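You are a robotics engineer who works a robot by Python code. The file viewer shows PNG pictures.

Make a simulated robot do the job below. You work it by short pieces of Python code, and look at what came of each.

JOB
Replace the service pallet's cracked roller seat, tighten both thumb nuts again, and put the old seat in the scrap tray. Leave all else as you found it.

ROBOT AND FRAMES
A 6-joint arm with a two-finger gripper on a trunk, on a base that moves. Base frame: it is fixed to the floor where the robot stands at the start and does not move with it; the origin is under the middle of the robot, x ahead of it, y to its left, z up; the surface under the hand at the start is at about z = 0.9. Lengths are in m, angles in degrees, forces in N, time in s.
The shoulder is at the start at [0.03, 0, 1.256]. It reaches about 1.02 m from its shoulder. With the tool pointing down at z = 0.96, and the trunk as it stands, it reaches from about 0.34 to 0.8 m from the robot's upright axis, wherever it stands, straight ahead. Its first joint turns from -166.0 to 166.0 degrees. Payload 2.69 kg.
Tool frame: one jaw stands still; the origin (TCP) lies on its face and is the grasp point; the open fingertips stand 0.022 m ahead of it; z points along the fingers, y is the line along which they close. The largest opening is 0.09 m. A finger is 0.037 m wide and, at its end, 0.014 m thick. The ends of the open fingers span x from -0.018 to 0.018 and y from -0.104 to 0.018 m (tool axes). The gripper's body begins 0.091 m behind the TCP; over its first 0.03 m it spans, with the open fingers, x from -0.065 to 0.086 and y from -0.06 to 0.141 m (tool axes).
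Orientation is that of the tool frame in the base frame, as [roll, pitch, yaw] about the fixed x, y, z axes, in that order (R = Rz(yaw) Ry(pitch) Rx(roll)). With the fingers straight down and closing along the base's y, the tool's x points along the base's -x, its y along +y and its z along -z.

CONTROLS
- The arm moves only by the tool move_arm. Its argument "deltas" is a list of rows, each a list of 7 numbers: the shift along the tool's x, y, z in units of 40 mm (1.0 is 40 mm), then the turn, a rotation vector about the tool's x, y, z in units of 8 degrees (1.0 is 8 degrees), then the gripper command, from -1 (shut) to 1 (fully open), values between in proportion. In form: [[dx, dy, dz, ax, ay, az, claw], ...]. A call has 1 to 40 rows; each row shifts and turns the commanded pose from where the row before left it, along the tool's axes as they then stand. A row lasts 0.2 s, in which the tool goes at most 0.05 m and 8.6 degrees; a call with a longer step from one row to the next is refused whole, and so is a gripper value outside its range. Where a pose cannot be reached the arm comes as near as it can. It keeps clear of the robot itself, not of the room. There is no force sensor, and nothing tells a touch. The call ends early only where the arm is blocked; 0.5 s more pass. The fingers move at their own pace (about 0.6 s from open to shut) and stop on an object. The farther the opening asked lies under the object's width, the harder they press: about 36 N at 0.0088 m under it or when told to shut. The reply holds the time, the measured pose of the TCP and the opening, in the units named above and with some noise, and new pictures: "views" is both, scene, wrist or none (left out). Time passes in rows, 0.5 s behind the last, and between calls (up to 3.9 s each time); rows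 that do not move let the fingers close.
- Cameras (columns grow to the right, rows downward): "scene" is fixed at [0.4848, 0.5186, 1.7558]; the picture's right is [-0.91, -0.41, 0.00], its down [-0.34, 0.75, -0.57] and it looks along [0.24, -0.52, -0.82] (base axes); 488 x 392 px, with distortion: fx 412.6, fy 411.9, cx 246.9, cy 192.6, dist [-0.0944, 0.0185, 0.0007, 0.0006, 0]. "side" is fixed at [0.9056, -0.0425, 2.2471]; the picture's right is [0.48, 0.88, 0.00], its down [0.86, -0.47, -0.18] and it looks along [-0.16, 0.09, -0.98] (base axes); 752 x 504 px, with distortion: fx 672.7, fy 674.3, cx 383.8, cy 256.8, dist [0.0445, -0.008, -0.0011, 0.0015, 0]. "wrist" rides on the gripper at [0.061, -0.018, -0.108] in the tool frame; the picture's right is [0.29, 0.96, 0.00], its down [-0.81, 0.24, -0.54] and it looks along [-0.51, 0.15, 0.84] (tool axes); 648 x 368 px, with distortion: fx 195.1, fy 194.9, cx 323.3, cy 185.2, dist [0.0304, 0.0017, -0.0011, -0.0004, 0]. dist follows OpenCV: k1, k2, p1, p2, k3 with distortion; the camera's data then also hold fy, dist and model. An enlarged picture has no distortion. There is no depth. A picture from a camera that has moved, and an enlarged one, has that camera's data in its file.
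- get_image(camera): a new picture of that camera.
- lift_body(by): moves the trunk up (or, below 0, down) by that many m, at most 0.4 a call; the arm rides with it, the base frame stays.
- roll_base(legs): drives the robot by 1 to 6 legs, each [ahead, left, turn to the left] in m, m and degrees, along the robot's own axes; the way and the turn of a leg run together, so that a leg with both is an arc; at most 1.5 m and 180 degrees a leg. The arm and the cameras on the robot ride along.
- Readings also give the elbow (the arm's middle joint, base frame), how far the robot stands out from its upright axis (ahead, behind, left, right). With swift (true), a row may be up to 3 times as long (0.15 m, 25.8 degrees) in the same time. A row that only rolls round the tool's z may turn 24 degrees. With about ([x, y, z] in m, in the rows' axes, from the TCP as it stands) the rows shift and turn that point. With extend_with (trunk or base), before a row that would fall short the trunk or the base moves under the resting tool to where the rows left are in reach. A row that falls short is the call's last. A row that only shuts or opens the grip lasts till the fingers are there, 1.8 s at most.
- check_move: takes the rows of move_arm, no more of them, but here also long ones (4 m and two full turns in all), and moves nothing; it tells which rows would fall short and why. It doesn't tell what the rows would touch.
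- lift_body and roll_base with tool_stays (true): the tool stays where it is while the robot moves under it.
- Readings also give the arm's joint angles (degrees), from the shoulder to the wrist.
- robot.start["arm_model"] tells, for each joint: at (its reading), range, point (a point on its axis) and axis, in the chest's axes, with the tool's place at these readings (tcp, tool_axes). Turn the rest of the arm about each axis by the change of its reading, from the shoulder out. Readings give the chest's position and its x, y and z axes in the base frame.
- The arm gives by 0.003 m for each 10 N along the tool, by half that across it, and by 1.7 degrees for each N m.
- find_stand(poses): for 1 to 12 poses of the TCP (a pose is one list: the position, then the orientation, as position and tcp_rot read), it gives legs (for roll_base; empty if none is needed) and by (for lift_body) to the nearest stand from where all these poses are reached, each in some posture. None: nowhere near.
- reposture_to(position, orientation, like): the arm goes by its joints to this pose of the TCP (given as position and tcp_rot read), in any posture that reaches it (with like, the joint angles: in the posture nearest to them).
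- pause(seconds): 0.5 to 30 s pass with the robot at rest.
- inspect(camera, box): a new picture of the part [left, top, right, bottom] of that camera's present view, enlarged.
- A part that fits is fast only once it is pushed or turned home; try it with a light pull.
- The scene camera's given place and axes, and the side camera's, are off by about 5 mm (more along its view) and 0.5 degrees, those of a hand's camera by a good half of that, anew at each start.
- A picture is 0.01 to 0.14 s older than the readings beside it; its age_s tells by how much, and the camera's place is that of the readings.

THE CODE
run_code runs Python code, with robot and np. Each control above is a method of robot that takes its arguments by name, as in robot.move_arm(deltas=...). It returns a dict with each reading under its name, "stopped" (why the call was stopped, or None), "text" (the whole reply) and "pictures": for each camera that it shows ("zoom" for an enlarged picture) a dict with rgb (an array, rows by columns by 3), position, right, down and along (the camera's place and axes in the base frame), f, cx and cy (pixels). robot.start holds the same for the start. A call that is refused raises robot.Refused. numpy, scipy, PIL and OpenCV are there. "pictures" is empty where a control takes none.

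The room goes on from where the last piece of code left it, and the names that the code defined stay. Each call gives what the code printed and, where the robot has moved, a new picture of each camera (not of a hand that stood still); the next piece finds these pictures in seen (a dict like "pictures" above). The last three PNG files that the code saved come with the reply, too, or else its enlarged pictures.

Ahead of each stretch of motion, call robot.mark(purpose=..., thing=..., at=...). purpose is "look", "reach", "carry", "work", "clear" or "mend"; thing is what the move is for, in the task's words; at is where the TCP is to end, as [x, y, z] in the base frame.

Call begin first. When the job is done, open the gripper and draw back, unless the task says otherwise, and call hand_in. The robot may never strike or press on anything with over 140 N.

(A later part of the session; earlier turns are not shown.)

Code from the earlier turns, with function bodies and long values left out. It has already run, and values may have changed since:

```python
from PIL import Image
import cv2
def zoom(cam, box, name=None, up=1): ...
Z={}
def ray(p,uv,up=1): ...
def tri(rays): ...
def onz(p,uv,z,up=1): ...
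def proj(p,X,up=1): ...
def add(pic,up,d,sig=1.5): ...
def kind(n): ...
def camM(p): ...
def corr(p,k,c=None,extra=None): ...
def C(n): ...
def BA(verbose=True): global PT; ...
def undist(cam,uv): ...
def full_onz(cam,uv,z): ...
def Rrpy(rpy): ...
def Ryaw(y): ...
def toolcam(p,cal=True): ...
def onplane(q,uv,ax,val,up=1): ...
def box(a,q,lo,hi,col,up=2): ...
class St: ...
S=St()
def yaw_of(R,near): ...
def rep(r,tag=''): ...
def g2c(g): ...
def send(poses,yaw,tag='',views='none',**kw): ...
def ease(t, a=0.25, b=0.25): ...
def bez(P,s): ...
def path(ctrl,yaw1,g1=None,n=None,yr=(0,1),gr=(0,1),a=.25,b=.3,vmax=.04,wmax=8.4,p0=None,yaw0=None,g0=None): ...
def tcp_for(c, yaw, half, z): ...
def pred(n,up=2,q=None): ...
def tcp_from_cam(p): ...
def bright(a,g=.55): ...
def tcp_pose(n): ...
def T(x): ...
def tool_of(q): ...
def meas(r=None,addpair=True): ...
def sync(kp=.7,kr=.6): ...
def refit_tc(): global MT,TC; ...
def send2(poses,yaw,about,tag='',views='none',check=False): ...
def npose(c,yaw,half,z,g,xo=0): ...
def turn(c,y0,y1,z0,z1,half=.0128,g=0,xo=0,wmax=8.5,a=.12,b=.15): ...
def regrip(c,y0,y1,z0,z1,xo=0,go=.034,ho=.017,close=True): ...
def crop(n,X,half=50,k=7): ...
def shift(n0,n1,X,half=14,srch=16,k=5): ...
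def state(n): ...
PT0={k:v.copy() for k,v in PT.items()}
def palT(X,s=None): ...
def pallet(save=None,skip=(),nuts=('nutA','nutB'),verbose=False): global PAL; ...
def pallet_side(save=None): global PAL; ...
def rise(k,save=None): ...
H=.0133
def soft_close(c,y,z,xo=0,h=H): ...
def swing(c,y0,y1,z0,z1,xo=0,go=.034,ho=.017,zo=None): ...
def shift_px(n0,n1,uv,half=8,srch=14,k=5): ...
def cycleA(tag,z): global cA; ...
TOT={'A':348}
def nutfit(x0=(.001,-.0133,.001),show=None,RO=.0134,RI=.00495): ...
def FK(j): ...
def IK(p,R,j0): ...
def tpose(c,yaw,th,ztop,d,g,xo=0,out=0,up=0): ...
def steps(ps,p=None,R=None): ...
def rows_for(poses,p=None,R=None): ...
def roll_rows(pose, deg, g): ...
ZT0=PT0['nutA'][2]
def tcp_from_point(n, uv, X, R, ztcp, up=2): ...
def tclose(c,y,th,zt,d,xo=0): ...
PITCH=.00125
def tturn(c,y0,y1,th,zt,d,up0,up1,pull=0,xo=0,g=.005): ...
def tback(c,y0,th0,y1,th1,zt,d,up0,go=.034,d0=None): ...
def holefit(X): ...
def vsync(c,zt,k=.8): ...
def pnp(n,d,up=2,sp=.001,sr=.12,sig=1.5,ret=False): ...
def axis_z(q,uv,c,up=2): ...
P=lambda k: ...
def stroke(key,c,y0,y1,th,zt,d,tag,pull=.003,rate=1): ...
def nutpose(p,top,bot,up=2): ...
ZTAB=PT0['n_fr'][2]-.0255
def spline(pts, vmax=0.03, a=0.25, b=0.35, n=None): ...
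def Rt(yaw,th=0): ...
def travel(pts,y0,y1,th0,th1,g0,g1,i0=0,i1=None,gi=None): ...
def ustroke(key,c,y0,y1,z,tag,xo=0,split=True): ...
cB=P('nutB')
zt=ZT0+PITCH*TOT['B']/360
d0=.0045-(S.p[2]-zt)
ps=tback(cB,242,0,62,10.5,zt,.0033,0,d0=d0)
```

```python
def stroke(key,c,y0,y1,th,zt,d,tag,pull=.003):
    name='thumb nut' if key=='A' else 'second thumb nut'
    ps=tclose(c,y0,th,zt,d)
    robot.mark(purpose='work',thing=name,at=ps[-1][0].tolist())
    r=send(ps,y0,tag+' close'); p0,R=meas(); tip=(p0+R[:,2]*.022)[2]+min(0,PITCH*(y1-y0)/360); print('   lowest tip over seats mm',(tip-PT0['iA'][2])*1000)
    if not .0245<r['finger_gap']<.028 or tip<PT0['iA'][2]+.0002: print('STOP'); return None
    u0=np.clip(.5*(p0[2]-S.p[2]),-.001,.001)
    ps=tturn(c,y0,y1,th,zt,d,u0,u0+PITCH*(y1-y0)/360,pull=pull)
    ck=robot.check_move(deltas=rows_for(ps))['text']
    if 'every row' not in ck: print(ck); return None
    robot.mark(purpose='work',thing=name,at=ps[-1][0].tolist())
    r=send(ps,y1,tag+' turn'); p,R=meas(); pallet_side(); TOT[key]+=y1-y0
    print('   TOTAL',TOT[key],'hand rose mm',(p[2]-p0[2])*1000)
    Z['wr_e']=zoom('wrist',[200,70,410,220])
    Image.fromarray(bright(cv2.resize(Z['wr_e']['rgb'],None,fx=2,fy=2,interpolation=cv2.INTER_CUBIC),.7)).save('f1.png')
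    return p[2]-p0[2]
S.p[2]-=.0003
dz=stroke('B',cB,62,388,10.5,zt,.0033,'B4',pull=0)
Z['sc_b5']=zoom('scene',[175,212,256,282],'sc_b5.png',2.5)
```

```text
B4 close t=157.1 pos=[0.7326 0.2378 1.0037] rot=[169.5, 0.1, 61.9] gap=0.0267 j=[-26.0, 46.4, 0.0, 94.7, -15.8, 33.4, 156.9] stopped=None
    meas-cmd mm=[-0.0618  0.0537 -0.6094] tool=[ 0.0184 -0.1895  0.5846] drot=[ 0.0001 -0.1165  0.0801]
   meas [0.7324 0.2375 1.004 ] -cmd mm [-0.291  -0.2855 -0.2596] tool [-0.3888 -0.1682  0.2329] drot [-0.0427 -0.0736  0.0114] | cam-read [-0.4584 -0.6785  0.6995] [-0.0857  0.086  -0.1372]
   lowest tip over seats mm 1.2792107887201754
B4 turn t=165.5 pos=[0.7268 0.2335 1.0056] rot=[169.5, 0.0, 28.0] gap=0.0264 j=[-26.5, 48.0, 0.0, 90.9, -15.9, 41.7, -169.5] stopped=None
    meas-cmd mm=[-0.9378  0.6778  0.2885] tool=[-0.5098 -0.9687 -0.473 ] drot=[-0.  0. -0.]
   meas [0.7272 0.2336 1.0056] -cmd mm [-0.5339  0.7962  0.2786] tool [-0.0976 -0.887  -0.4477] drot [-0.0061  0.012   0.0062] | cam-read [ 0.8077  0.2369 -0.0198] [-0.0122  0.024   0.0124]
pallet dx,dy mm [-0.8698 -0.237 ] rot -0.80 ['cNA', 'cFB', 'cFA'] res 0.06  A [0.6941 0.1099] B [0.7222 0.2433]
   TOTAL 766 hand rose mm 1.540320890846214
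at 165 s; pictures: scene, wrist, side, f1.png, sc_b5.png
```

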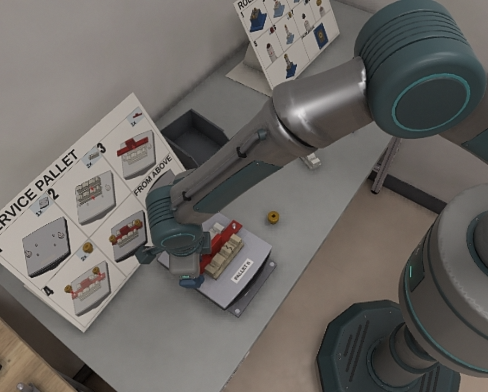

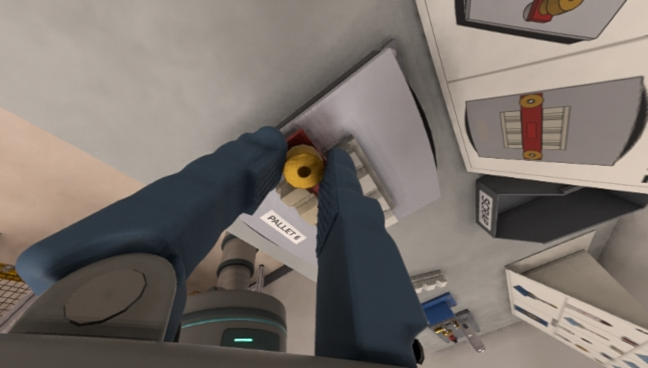

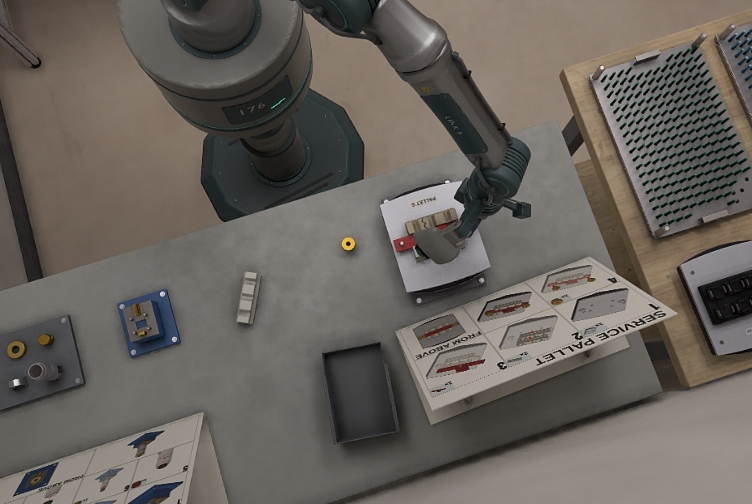

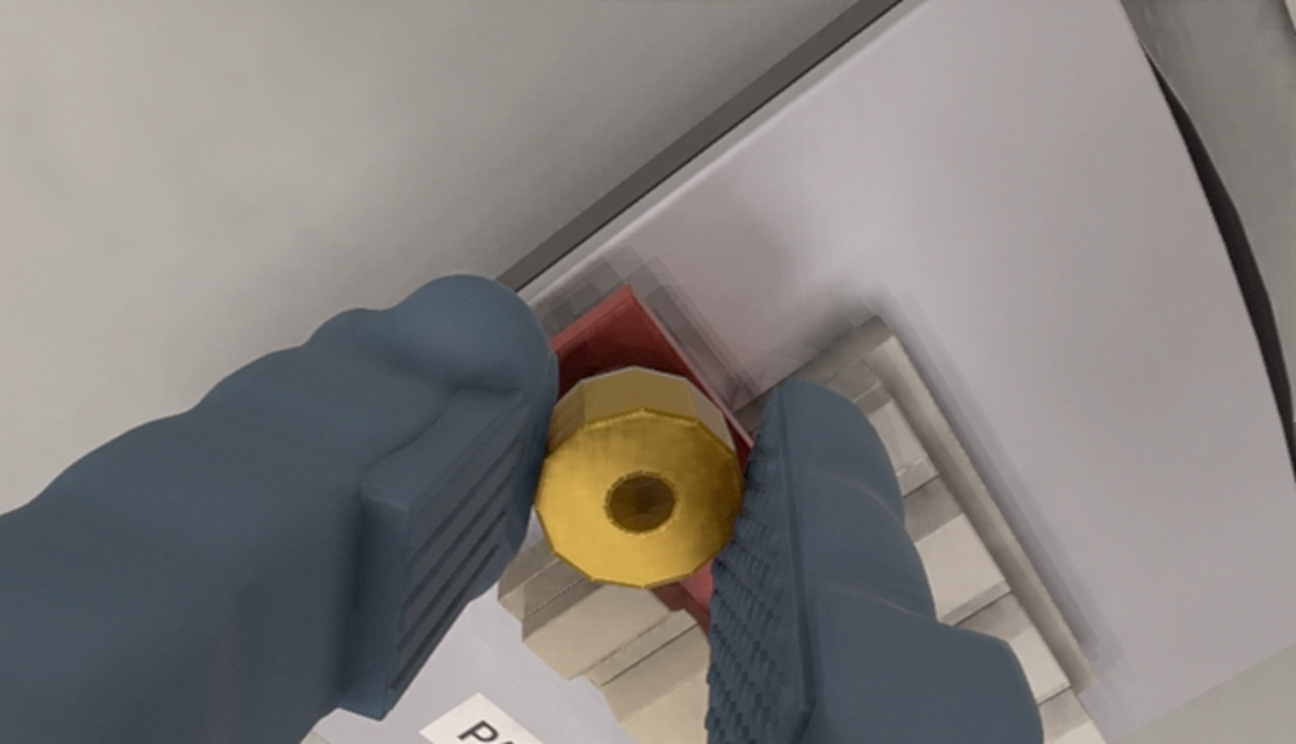

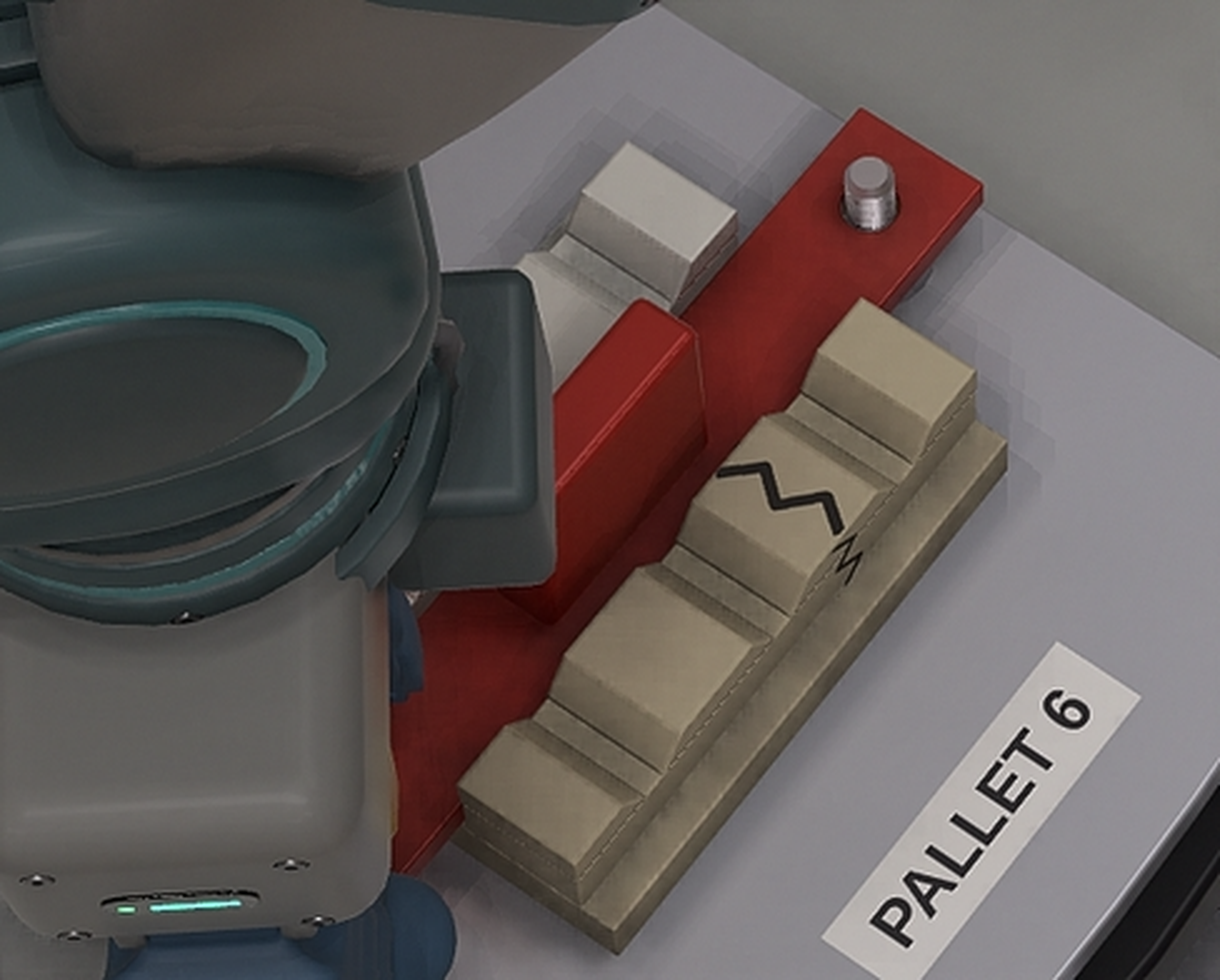

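```python
def cyc(key,c,ya,tha,da,y0,y1,th,d,tag,pull):
    zt=ZT0+PITCH*TOT[key]/360
    ps=tback(c,ya,tha,y0,th,zt,d,.0005,d0=da)
    ps[-3:]=[(P_+[0,0,.001],Q,g) for P_,Q,g in ps[-3:]]
    robot.mark(purpose='work',thing='thumb nut' if key=='A' else 'second thumb nut',at=ps[-1][0].tolist())
    r=send(ps,y0,tag+' back'); vsync(c,zt)
    if r['stopped']: return None
    return stroke(key,c,y0,y1,th,zt,d,tag,pull=pull)
cB=P('nutB')
dz=cyc('B',cB,388,10.5,.0033,58,385,9,.0032,'B5',0)
if dz is not None and not S.r['stopped']:
    cB=P('nutB'); dz=cyc('B',cB,385,9,.0032,55,383,7.5,.0033,'B6',.0045)
Z['sc_b6']=zoom('scene',[175,212,256,282],'sc_b6.png',2.5)
```

```text
B5 back t=171.0 pos=[0.7331 0.2363 1.008 ] rot=[170.7, 0.0, 58.0] gap=0.0336 j=[-25.6, 46.6, 0.0, 93.4, -13.6, 35.5, 158.4] stopped=None
    meas-cmd mm=[-1.6076  0.7859  2.3337] tool=[-0.1854 -1.3928 -2.5833] drot=[-0.3  0.   0. ]
   meas [0.7335 0.2365 1.0084] -cmd mm [-1.2201  1.02    2.6924] tool [ 0.2185 -1.1346 -2.9056] drot [-0.2819  0.0477  0.0023] | cam-read [0.7751 0.4682 0.7174] [0.0362 0.0953 0.0048]
   by nut picture: -cmd mm [-0.0426  1.1453  1.8847] score 0.87
B5 close t=172.3 pos=[0.7326 0.2375 1.0044] rot=[171.2, 0.1, 57.9] gap=0.0265 j=[-25.5, 46.8, 0.0, 93.4, -12.9, 35.6, 157.8] stopped=None
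    meas-cmd mm=[ 0.0125  0.6611 -0.2663] tool=[ 0.5672 -0.3772  0.2099] drot=[ 0.2001 -0.1143  0.0833]
   meas [0.7331 0.2373 1.0047] -cmd mm [ 0.4824  0.4439 -0.0139] tool [0.6321 0.1695 0.0409] drot [ 0.136  -0.0604  0.0942] | cam-read [ 0.9397 -0.4343  0.505 ] [-0.1281  0.1078  0.0218]
   lowest tip over seats mm 1.7732884918264524
B5 turn t=180.7 pos=[0.7276 0.2319 1.0054] rot=[171.2, -0.2, 24.8] gap=0.0265 j=[-25.8, 48.1, 0.0, 90.4, -13.2, 42.1, -169.1] stopped=None
    meas-cmd mm=[ 0.2172 -0.3342 -0.3948] tool=[0.0556 0.3281 0.4517] drot=[0.1997 0.1666 0.2285]
   meas [0.7274 0.2323 1.006 ] -cmd mm [0.0295 0.0604 0.1631] tool [ 0.0523 -0.0162 -0.1678] drot [0.2242 0.1551 0.239 ] | cam-read [-0.3754  0.7893  1.1159] [ 0.049  -0.0231  0.0211]
pallet dx,dy mm [-0.8356 -0.2116] rot -0.86 ['cNA', 'cFB', 'cFA'] res 0.05  A [0.6941 0.1099] B [0.7223 0.2433]
   TOTAL 1093 hand rose mm 1.3054955755875675
B6 back t=186.1 pos=[0.7349 0.2331 1.0037] rot=[172.2, 0.2, 54.7] gap=0.0339 j=[-24.9, 47.4, 0.0, 92.1, -11.3, 37.2, 159.1] stopped=None
    meas-cmd mm=[ 0.2611 -1.6042 -2.1181] tool=[-1.1643  0.8479  2.248 ] drot=[-0.2995 -0.2382  0.2707]
   meas [0.7352 0.2336 1.0039] -cmd mm [ 0.59   -1.1244 -1.9633] tool [-0.5826  0.8623  2.0938] drot [-0.2386 -0.2398  0.2655] | cam-read [0.6578 0.9596 0.3096] [ 0.1217 -0.0036 -0.0108]
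   by nut picture: -cmd mm [ 0.7061 -0.8106 -1.3743] score 0.84
B6 close t=187.7 pos=[0.7322 0.2372 1.0052] rot=[172.4, 0.0, 54.6] gap=0.0263 j=[-25.1, 47.1, 0.0, 92.7, -11.1, 36.7, 159.3] stopped=None
    meas-cmd mm=[-0.391   1.0618  0.3819] tool=[ 0.6455 -0.8715 -0.4999] drot=[-0.1    -0.0526  0.3965]
   meas [0.7326 0.2365 1.0048] -cmd mm [-0.0127  0.3699 -0.0649] tool [ 0.2957 -0.2292  0.0353] drot [-0.0933 -0.0372  0.3891] | cam-read [ 0.7566 -1.3838 -0.8937] [ 0.0135  0.0306 -0.0149]
   lowest tip over seats mm 1.8041274683064934
B6 turn t=196.2 pos=[0.7264 0.2327 1.0056] rot=[172.7, -0.2, 22.7] gap=0.0263 j=[-25.2, 47.9, 0.0, 90.5, -11.0, 42.1, -169.2] stopped=None
    meas-cmd mm=[-0.8172  0.9135 -4.8245] tool=[-0.3953 -1.78    4.6318] drot=[0.1995 0.1597 0.3233]
   meas [0.7266 0.2327 1.0055] -cmd mm [-0.6533  0.9176 -4.9595] tool [-0.2428 -1.7379  4.7735] drot [0.2034 0.1286 0.3058] | cam-read [ 0.3278  0.0083 -0.27  ] [ 0.0077 -0.0622 -0.0348]
pallet dx,dy mm [-0.8278 -0.1686] rot -0.81 ['cNA', 'cFB', 'cFA'] res 0.03  A [0.6941 0.1099] B [0.7223 0.2434]
   TOTAL 1421 hand rose mm 0.7118348604586711
at 196 s; pictures: scene, wrist, side, f1.png, sc_b6.png
```

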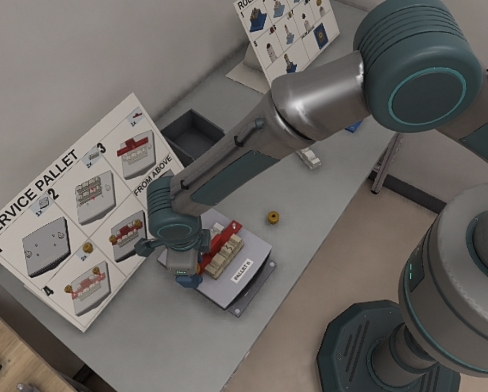

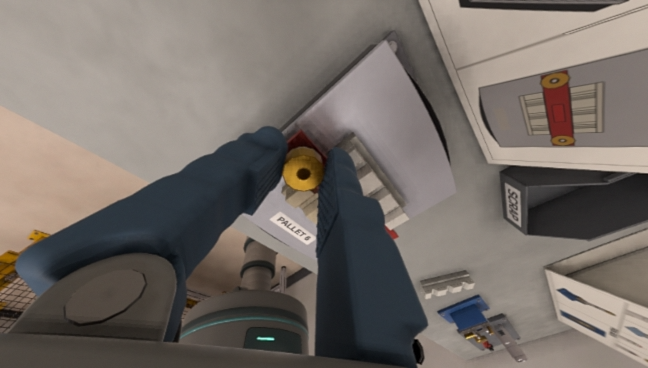

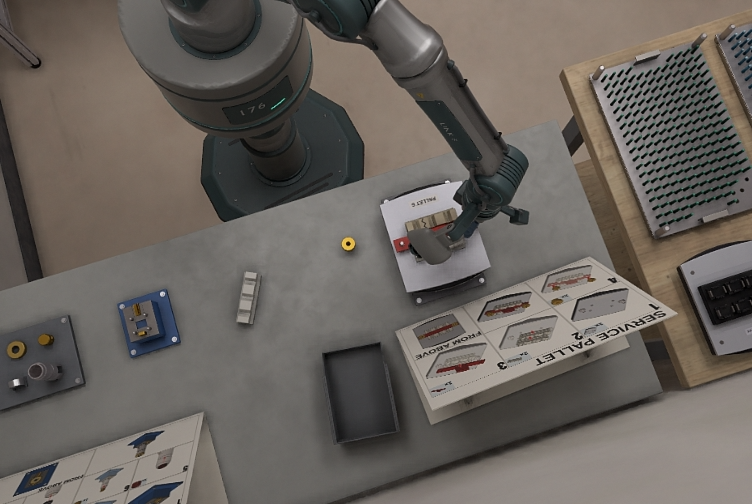

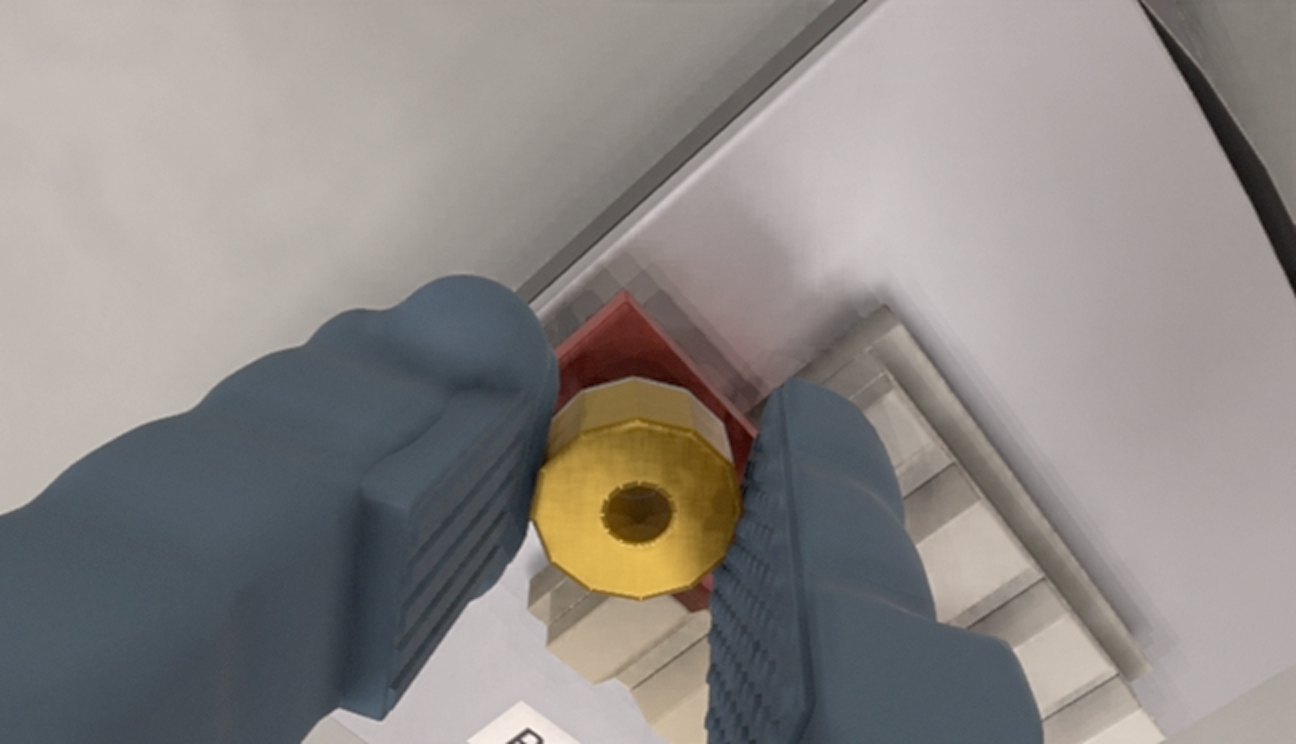

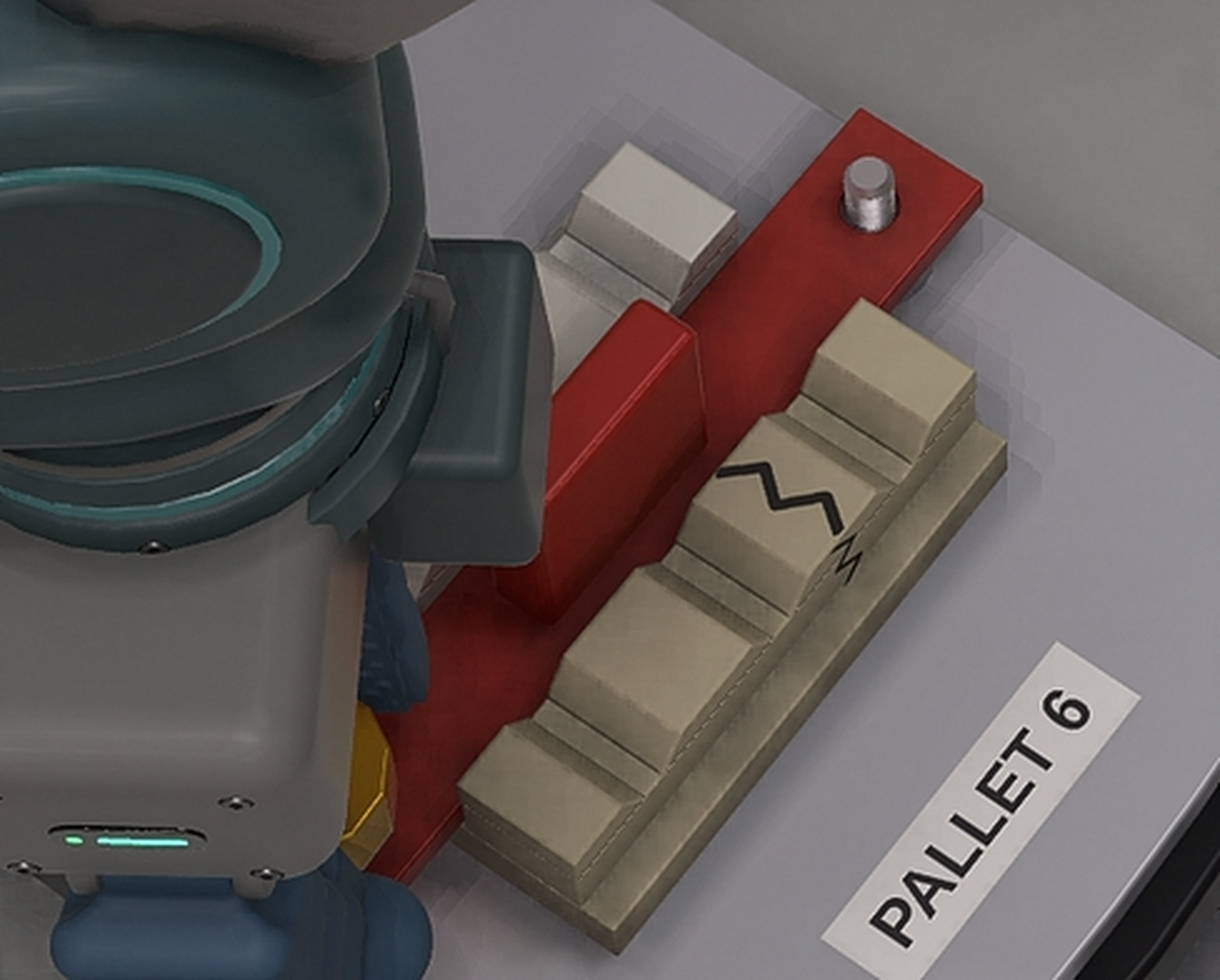

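```python
def tswing(c,y0,y1,th,zt,d,up0=0,up1=0,go=.033):
    ps=[tpose(c,y0,th,zt,d,.02,0,0,up0),tpose(c,y0,th,zt,d,go,0,.0005,up0),tpose(c,y0,th,zt,d,go,0,.003,up0+.001)]
    n=int(np.ceil(abs(y1-y0)/8.45))+1; w=np.ones(n); w[0]=w[-1]=.5; s=np.cumsum(w)/w.sum()
    ps+=[tpose(c,y0+(y1-y0)*x,th,zt,d,go,0,.0035 if i<n-1 else .0025,up1+(.0015 if i<n-2 else 0)) for i,x in enumerate(s)]
    return ps
cB=P('nutB'); zt=ZT0+PITCH*TOT['B']/360
ps=tswing(cB,383,293,7.5,zt,.0037,.0005,0)
robot.mark(purpose='work',thing='second thumb nut',at=ps[-1][0].tolist())
r=send(ps,293,'B7 swing'); vsync(cB,zt)
dz=stroke('B',cB,293,383,7.5,zt,.0037,'B7',pull=.0045)
Z['sc_b7']=zoom('scene',[175,212,256,282],'sc_b7.png',2.5)
```

```text
B7 swing t=199.8 pos=[0.7082 0.2385 1.0043] rot=[172.6, 0.0, -67.4] gap=0.0322 j=[-23.6, 49.8, 0.0, 86.7, 0.2, 50.6, -89.2] stopped=None
    meas-cmd mm=[-0.1726  1.0106 -1.2638] tool=[-0.9977 -0.3989  1.2222] drot=[ 0.1    -0.0519  0.3966]
   meas [0.7086 0.2393 1.0039] -cmd mm [ 0.2148  1.7887 -1.6326] tool [-1.5626 -1.102   1.5016] drot [ 0.1245 -0.0774  0.3912] | cam-read [ 0.7748  1.5561 -0.7376] [ 0.0487 -0.0513 -0.0108]
   by nut picture: -cmd mm [-0.7738  1.175  -1.1428] score 1.0
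B7 close t=201.4 pos=[0.7098 0.2398 1.0052] rot=[172.8, 0.0, -67.5] gap=0.027 j=[-23.6, 50.0, 0.0, 86.2, 0.1, 50.8, -89.1] stopped=None
    meas-cmd mm=[-0.8739  1.3338 -0.3638] tool=[-1.5692  0.2334  0.3977] drot=[ 0.3    -0.064   0.4959]
   meas [0.7104 0.2402 1.0046] -cmd mm [-0.2844  1.7484 -0.9792] tool [-1.7205 -0.5456  0.9159] drot [0.25   0.     0.3939] | cam-read [ 1.1791  0.8293 -1.2309] [-0.0996  0.1279 -0.2042]
   lowest tip over seats mm 1.618518017252879
B7 turn t=204.5 pos=[0.7262 0.2324 1.0077] rot=[172.4, 0.2, 23.1] gap=0.0265 j=[-25.4, 47.9, 0.0, 90.2, -11.2, 42.7, -169.4] stopped=None
    meas-cmd mm=[-0.9891  0.6064 -2.1867] tool=[-0.6735 -1.222   2.0447] drot=[-0.1002 -0.1851 -0.1254]
   meas [0.7265 0.2327 1.0083] -cmd mm [-0.6783  0.8782 -1.5374] tool [-0.2813 -1.2649  1.3841] drot [-0.0868 -0.1123 -0.1586] | cam-read [0.6215 0.5436 1.2987] [ 0.0265  0.1458 -0.0664]
pallet dx,dy mm [-0.8278 -0.1686] rot -0.81 ['cNA', 'cFB', 'cFA'] res 0.03  A [0.6941 0.1099] B [0.7223 0.2434]
   TOTAL 1511 hand rose mm 3.7647510796801065
at 204 s; pictures: scene, wrist, side, f1.png, sc_b7.png
```

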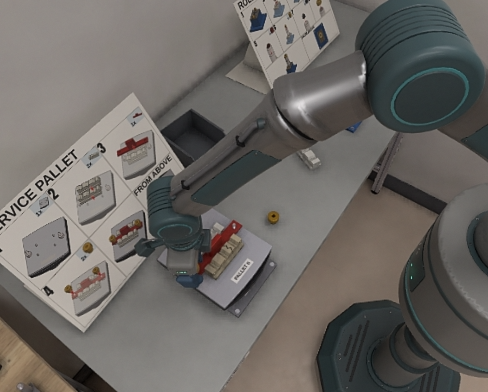

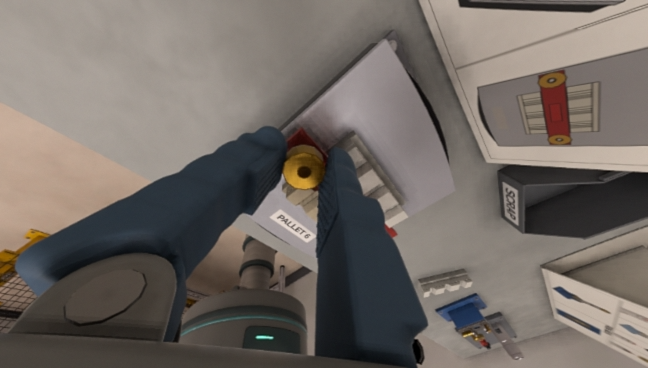

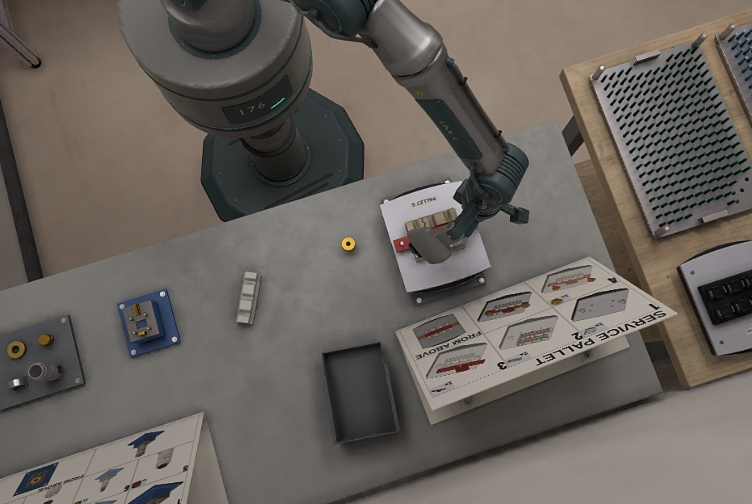

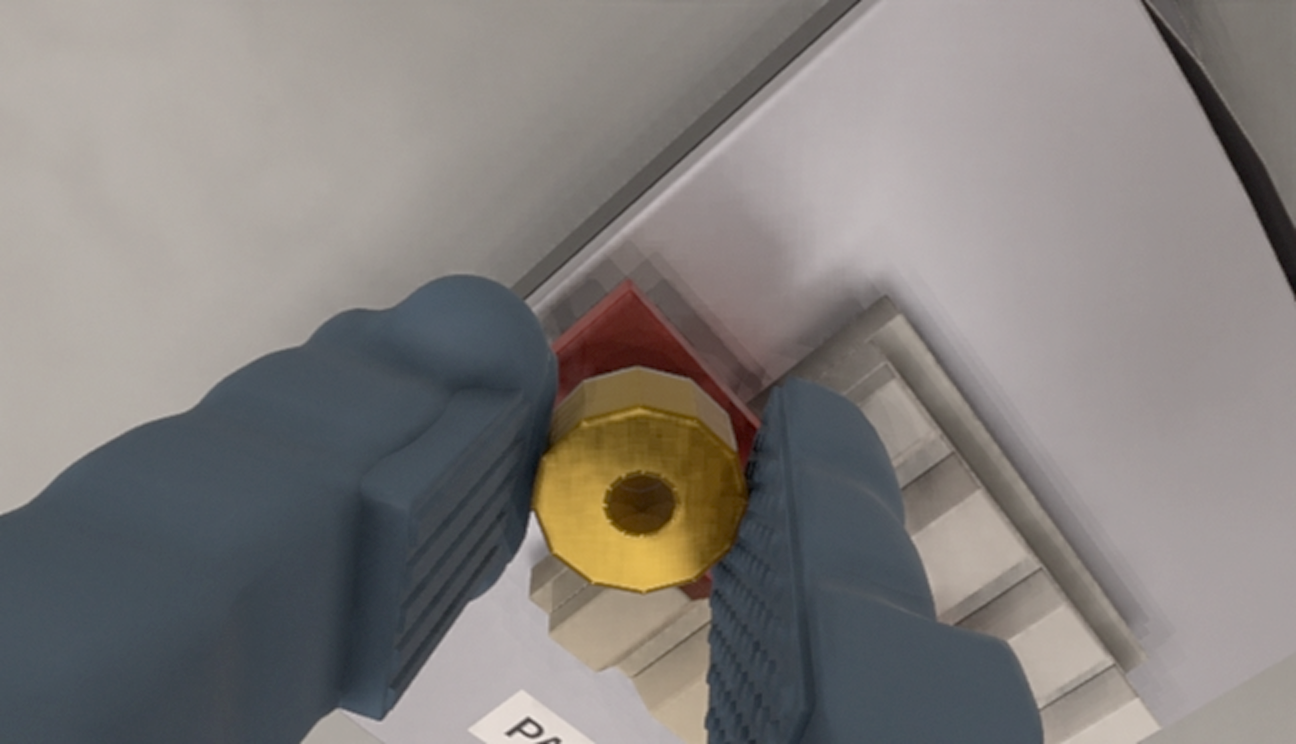

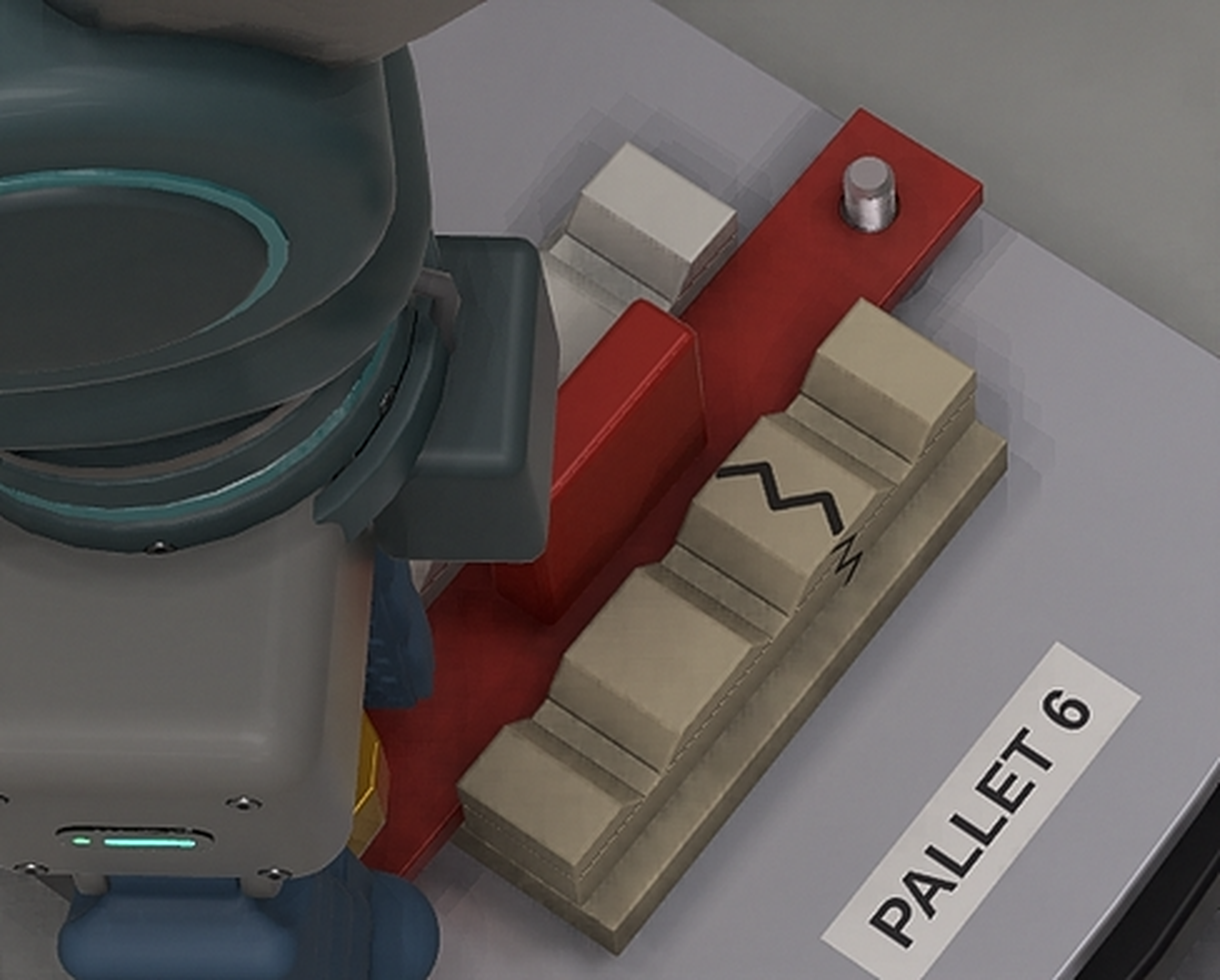

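```python
NTB=np.array([.0012,-.0133,.0032])
parkB=np.array([.700,.325])
S.p=S.p+np.array([-.0004,.0005,-.001])
pe=np.array([*parkB,ZTAB+.0245+.0035])-S.R@NTB
p0=S.p.copy(); p1=p0+[0,0,.011]
pts=[p0+[0,0,.004],p1]+list(spline([p1,p1+[0,0,.02],np.r_[pe[:2],1.06],np.r_[pe[:2],1.0],pe],vmax=.022,a=.1,b=.4))
print(np.round(pts,4))
ps=[(p,S.R.copy(),.005) for p in pts]
ck=robot.check_move(deltas=rows_for(ps))['text']; print(ck)
if 'every row' in ck:
    robot.mark(purpose='carry',thing='second thumb nut',at=(pe-[0,0,.003]).tolist())
    r=send(ps,383,'B carry'); pm,Rm=meas(); pallet_side()
    Z['wr_e']=zoom('wrist',[265,135,345,200]); Image.fromarray(bright(cv2.resize(Z['wr_e']['rgb'],None,fx=2,fy=2,interpolation=cv2.INTER_CUBIC),.6)).save('f1.png')
    Z['sc_s2']=zoom('scene',[175,212,256,282],'sc_s2.png',2.5)
    Z['si_s2']=zoom('side',[380,195,505,279],'si_s2.png',2)
```

```text
[[0.7268 0.2323 1.0129]
 [0.7268 0.2323 1.0199]
 [0.7256 0.2365 1.0276]
 [0.7206 0.254  1.0357]
 [0.7151 0.2733 1.0357]
 [0.7101 0.2908 1.0274]
 [0.7067 0.3028 1.0117]
 [0.7049 0.3091 0.9926]
 [0.7042 0.3118 0.973 ]
 [0.7039 0.3126 0.957 ]
 [0.7039 0.3128 0.9455]
 [0.7039 0.3128 0.9386]
 [0.7039 0.3128 0.9363]]
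every row is in reach
B carry t=207.2 pos=[0.704 0.314 0.936] rot=[172.5, 0.1, 22.8] gap=0.0265 j=[-32.9, 57.1, 0.0, 84.4, -11.5, 40.3, -161.1] stopped=None
    meas-cmd mm=[ 0.1155  1.2224 -0.3385] tool=[ 0.584  -1.115   0.1946] drot=[ 0.0002 -0.1252  0.1852]
   meas [0.7041 0.3136 0.9361] -cmd mm [ 0.2094  0.7808 -0.2385] tool [ 0.4979 -0.6626  0.1533] drot [ 0.0012 -0.1172  0.1068] | cam-read [ 0.1878 -0.8831  0.2001] [ 0.0019  0.0161 -0.1569]
pallet dx,dy mm [-0.7944 -0.1035] rot -0.80 ['cNA', 'cNB', 'cFB', 'cFA'] res 0.03  A [0.6942 0.11  ] B [0.7223 0.2435]
at 207 s; pictures: scene, wrist, side, f1.png, sc_s2.png, si_s2.png
```

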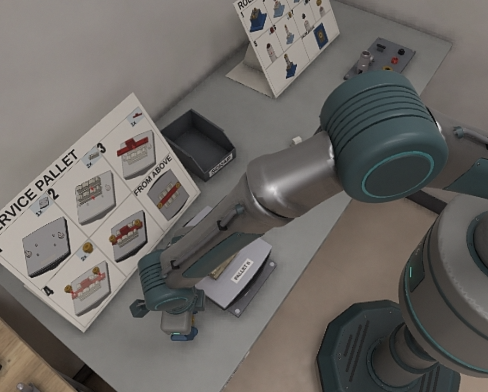

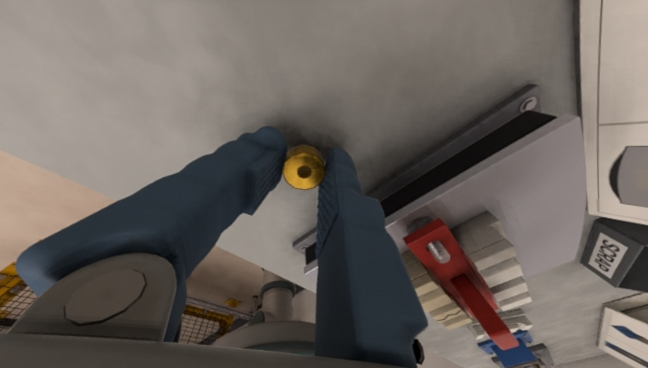

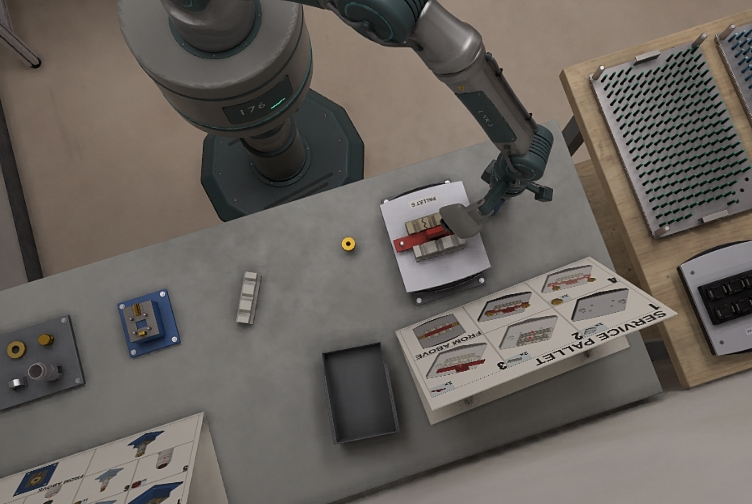

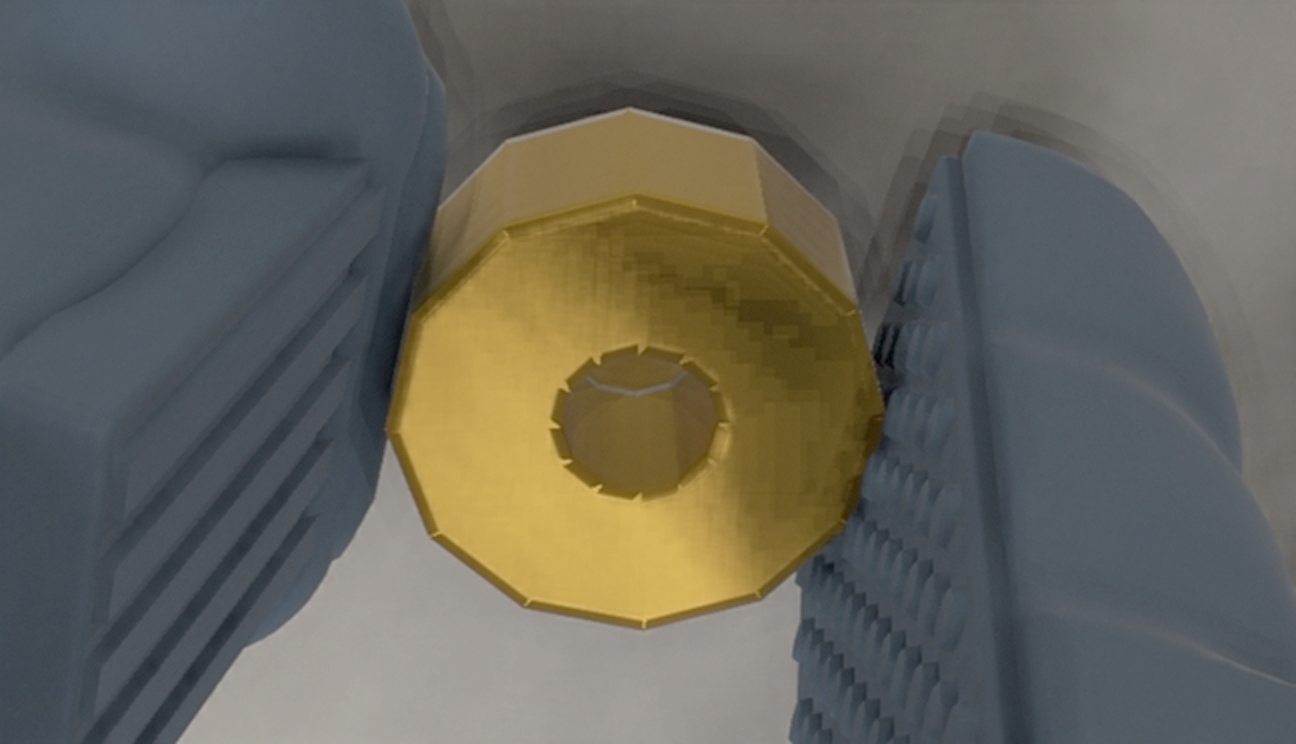

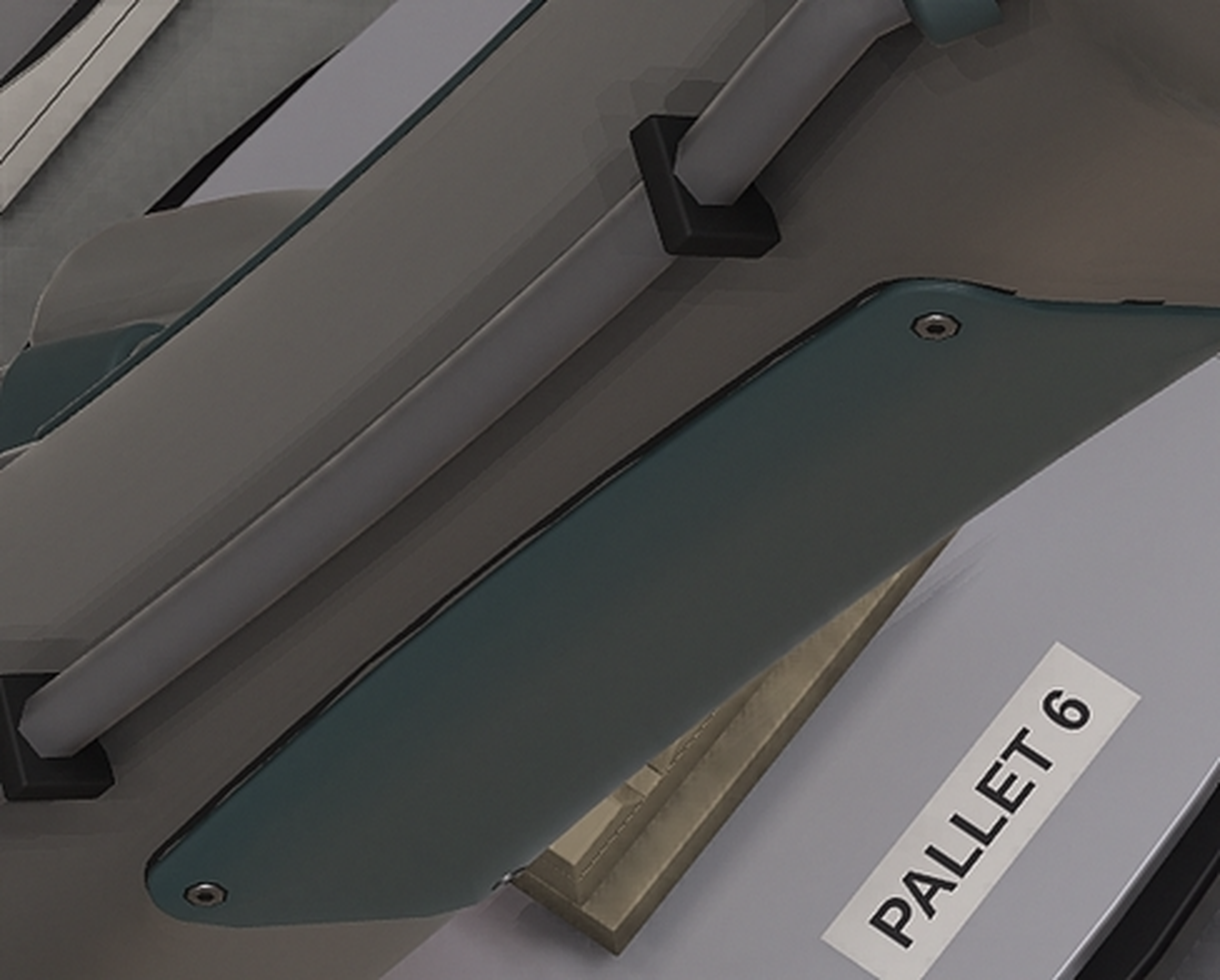

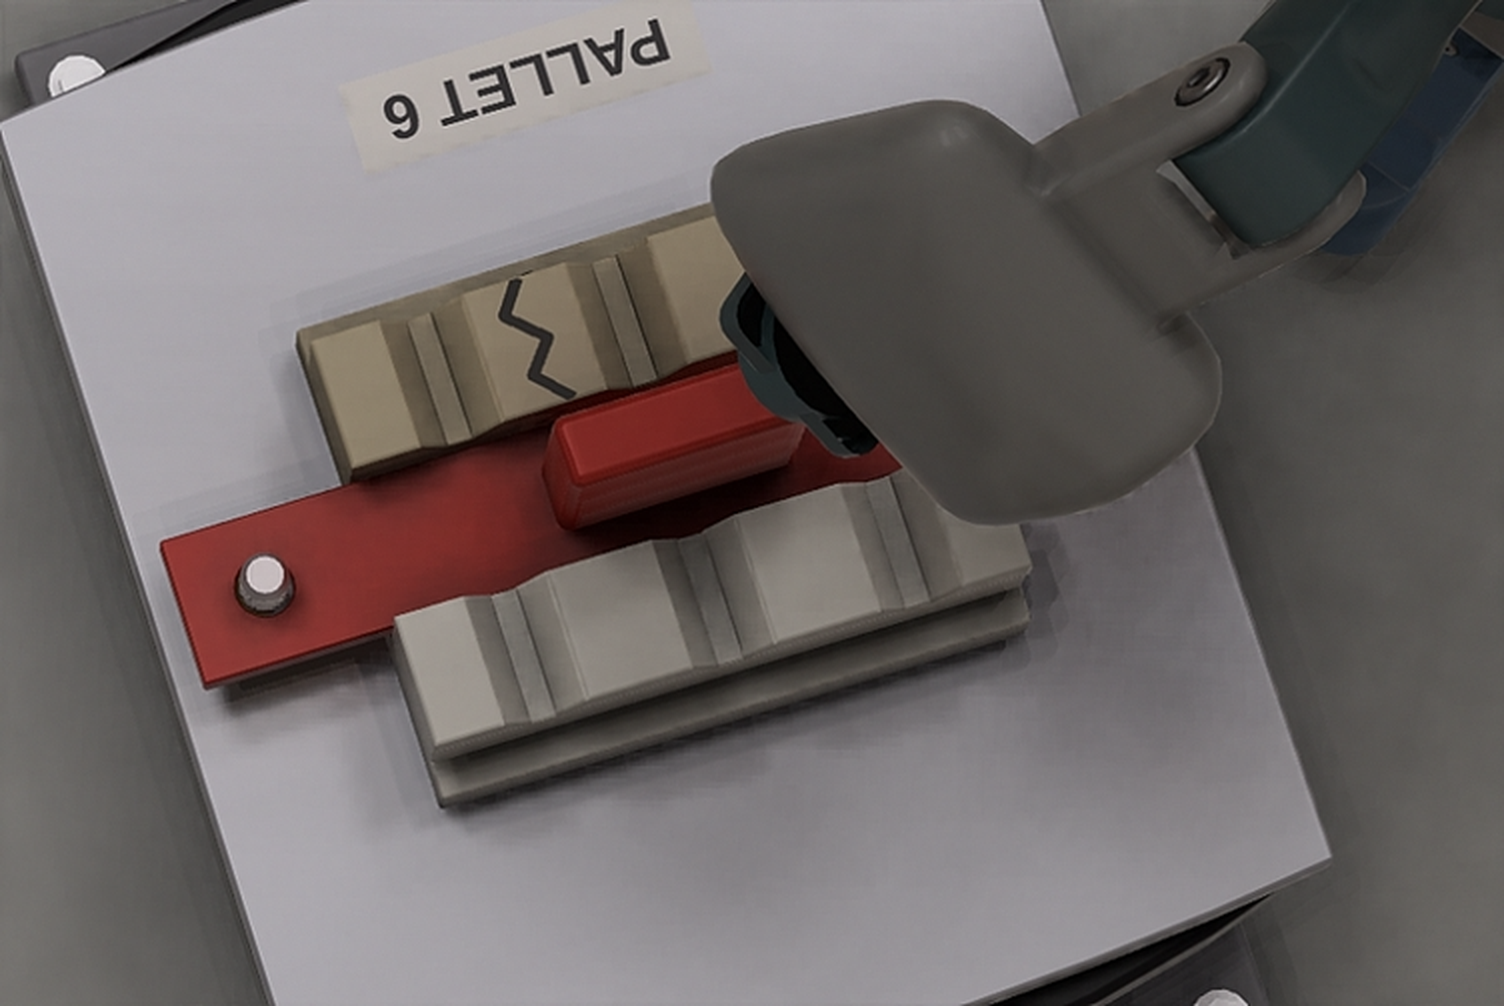

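```python
robot.mark(purpose='carry',thing='second thumb nut',at=(S.p-[0,0,.0043]).tolist())
p0=S.p.copy(); R0=S.R.copy()
ps=[(p0+[0,0,-.0028],R0,.005),(p0+[0,0,-.0043],R0,.005),(p0+[0,0,-.0043],R0,.020),(p0+[0,0,-.004],R0,.028),(p0+[0,0,-.004],R0,.034)]
r=send(ps,383,'B set'); pm,Rm=meas(); PARKB=dict(p=pm,R=Rm)
Z['wr_e']=zoom('wrist',[265,135,345,200]); Image.fromarray(bright(cv2.resize(Z['wr_e']['rgb'],None,fx=2,fy=2,interpolation=cv2.INTER_CUBIC),.6)).save('f1.png')
S.p=S.p+.5*np.array([.0002,.0008,-.0002])
cA,cB=P('nutA'),P('nutB'); cP=(cA+cB)/2; UD=np.degrees(np.arctan2(*(cB-cA)[1::-1])); print(cP,UD)
yb=UD+180
gH=npose(cP,yb,.0098,1.006,.024)[0]
p0=S.p.copy(); out=Ryaw(383)[:,1]
p1=p0+out*.003+[0,0,.002]; p2=p0+out*.004+[0,0,.014]
mid=spline([p2,p2+[0,0,.13],np.r_[p2[:2],1.085],np.r_[gH[:2],1.085],np.r_[gH[:2],1.04]],n=18,a=.1,b=.1)
pts=[p1,p2]+list(mid)+[np.r_[gH[:2],z] for z in(1.028,1.017,1.010,1.007,1.006)]
ps=travel(pts,383,yb,7.5,0,.034,.024,3,18,gi=(6,10))
print(steps(ps)); print(np.round(pts,3)[::2]); ck=robot.check_move(deltas=rows_for(ps))['text']; print(ck)
```

```text
B set t=208.5 pos=[0.7034 0.3134 0.9323] rot=[172.4, 0.2, 22.8] gap=0.0342 j=[-32.8, 57.6, 0.0, 84.2, -11.6, 40.2, -161.1] stopped=None
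    meas-cmd mm=[-0.4845  0.6224 -0.0385] tool=[-0.2028 -0.7607 -0.0613] drot=[-0.0997 -0.2245  0.172 ]
   meas [0.7032 0.3137 0.9321] -cmd mm [-0.6449  0.9    -0.2449] tool [-0.242  -1.1031  0.1018] drot [-0.0853 -0.1873  0.0915] | cam-read [-0.3209  0.5552 -0.4128] [ 0.0284  0.0745 -0.1609]
[0.7082 0.1767 0.9953] 78.10487140693394
[(3.6, 0.0), (12.0, 0.0), (4.2, 0.0), (12.5, 4.6), (15.3, 8.3), (15.3, 8.3), (15.3, 8.3), (15.3, 8.3), (15.2, 8.3), (15.2, 8.3), (15.2, 8.3), (15.2, 8.3), (15.2, 8.3), (15.2, 8.3), (15.3, 8.3), (15.3, 8.3), (15.2, 8.3), (15.2, 8.3), (12.4, 4.6), (4.2, 0.0), (12.0, 0.0), (11.0, 0.0), (7.0, 0.0), (3.0, 0.0), (1.0, 0.0)]
[[0.705 0.31  0.934]
 [0.706 0.309 0.95 ]
 [0.706 0.309 0.978]
 [0.705 0.308 1.009]
 [0.705 0.302 1.039]
 [0.704 0.285 1.063]
 [0.703 0.257 1.074]
 [0.701 0.227 1.073]
 [0.7   0.198 1.064]
 [0.699 0.179 1.044]
 [0.699 0.179 1.028]
 [0.699 0.179 1.01 ]
 [0.699 0.179 1.006]]
every row is in reach
at 209 s; pictures: scene, wrist, side, f1.png
```

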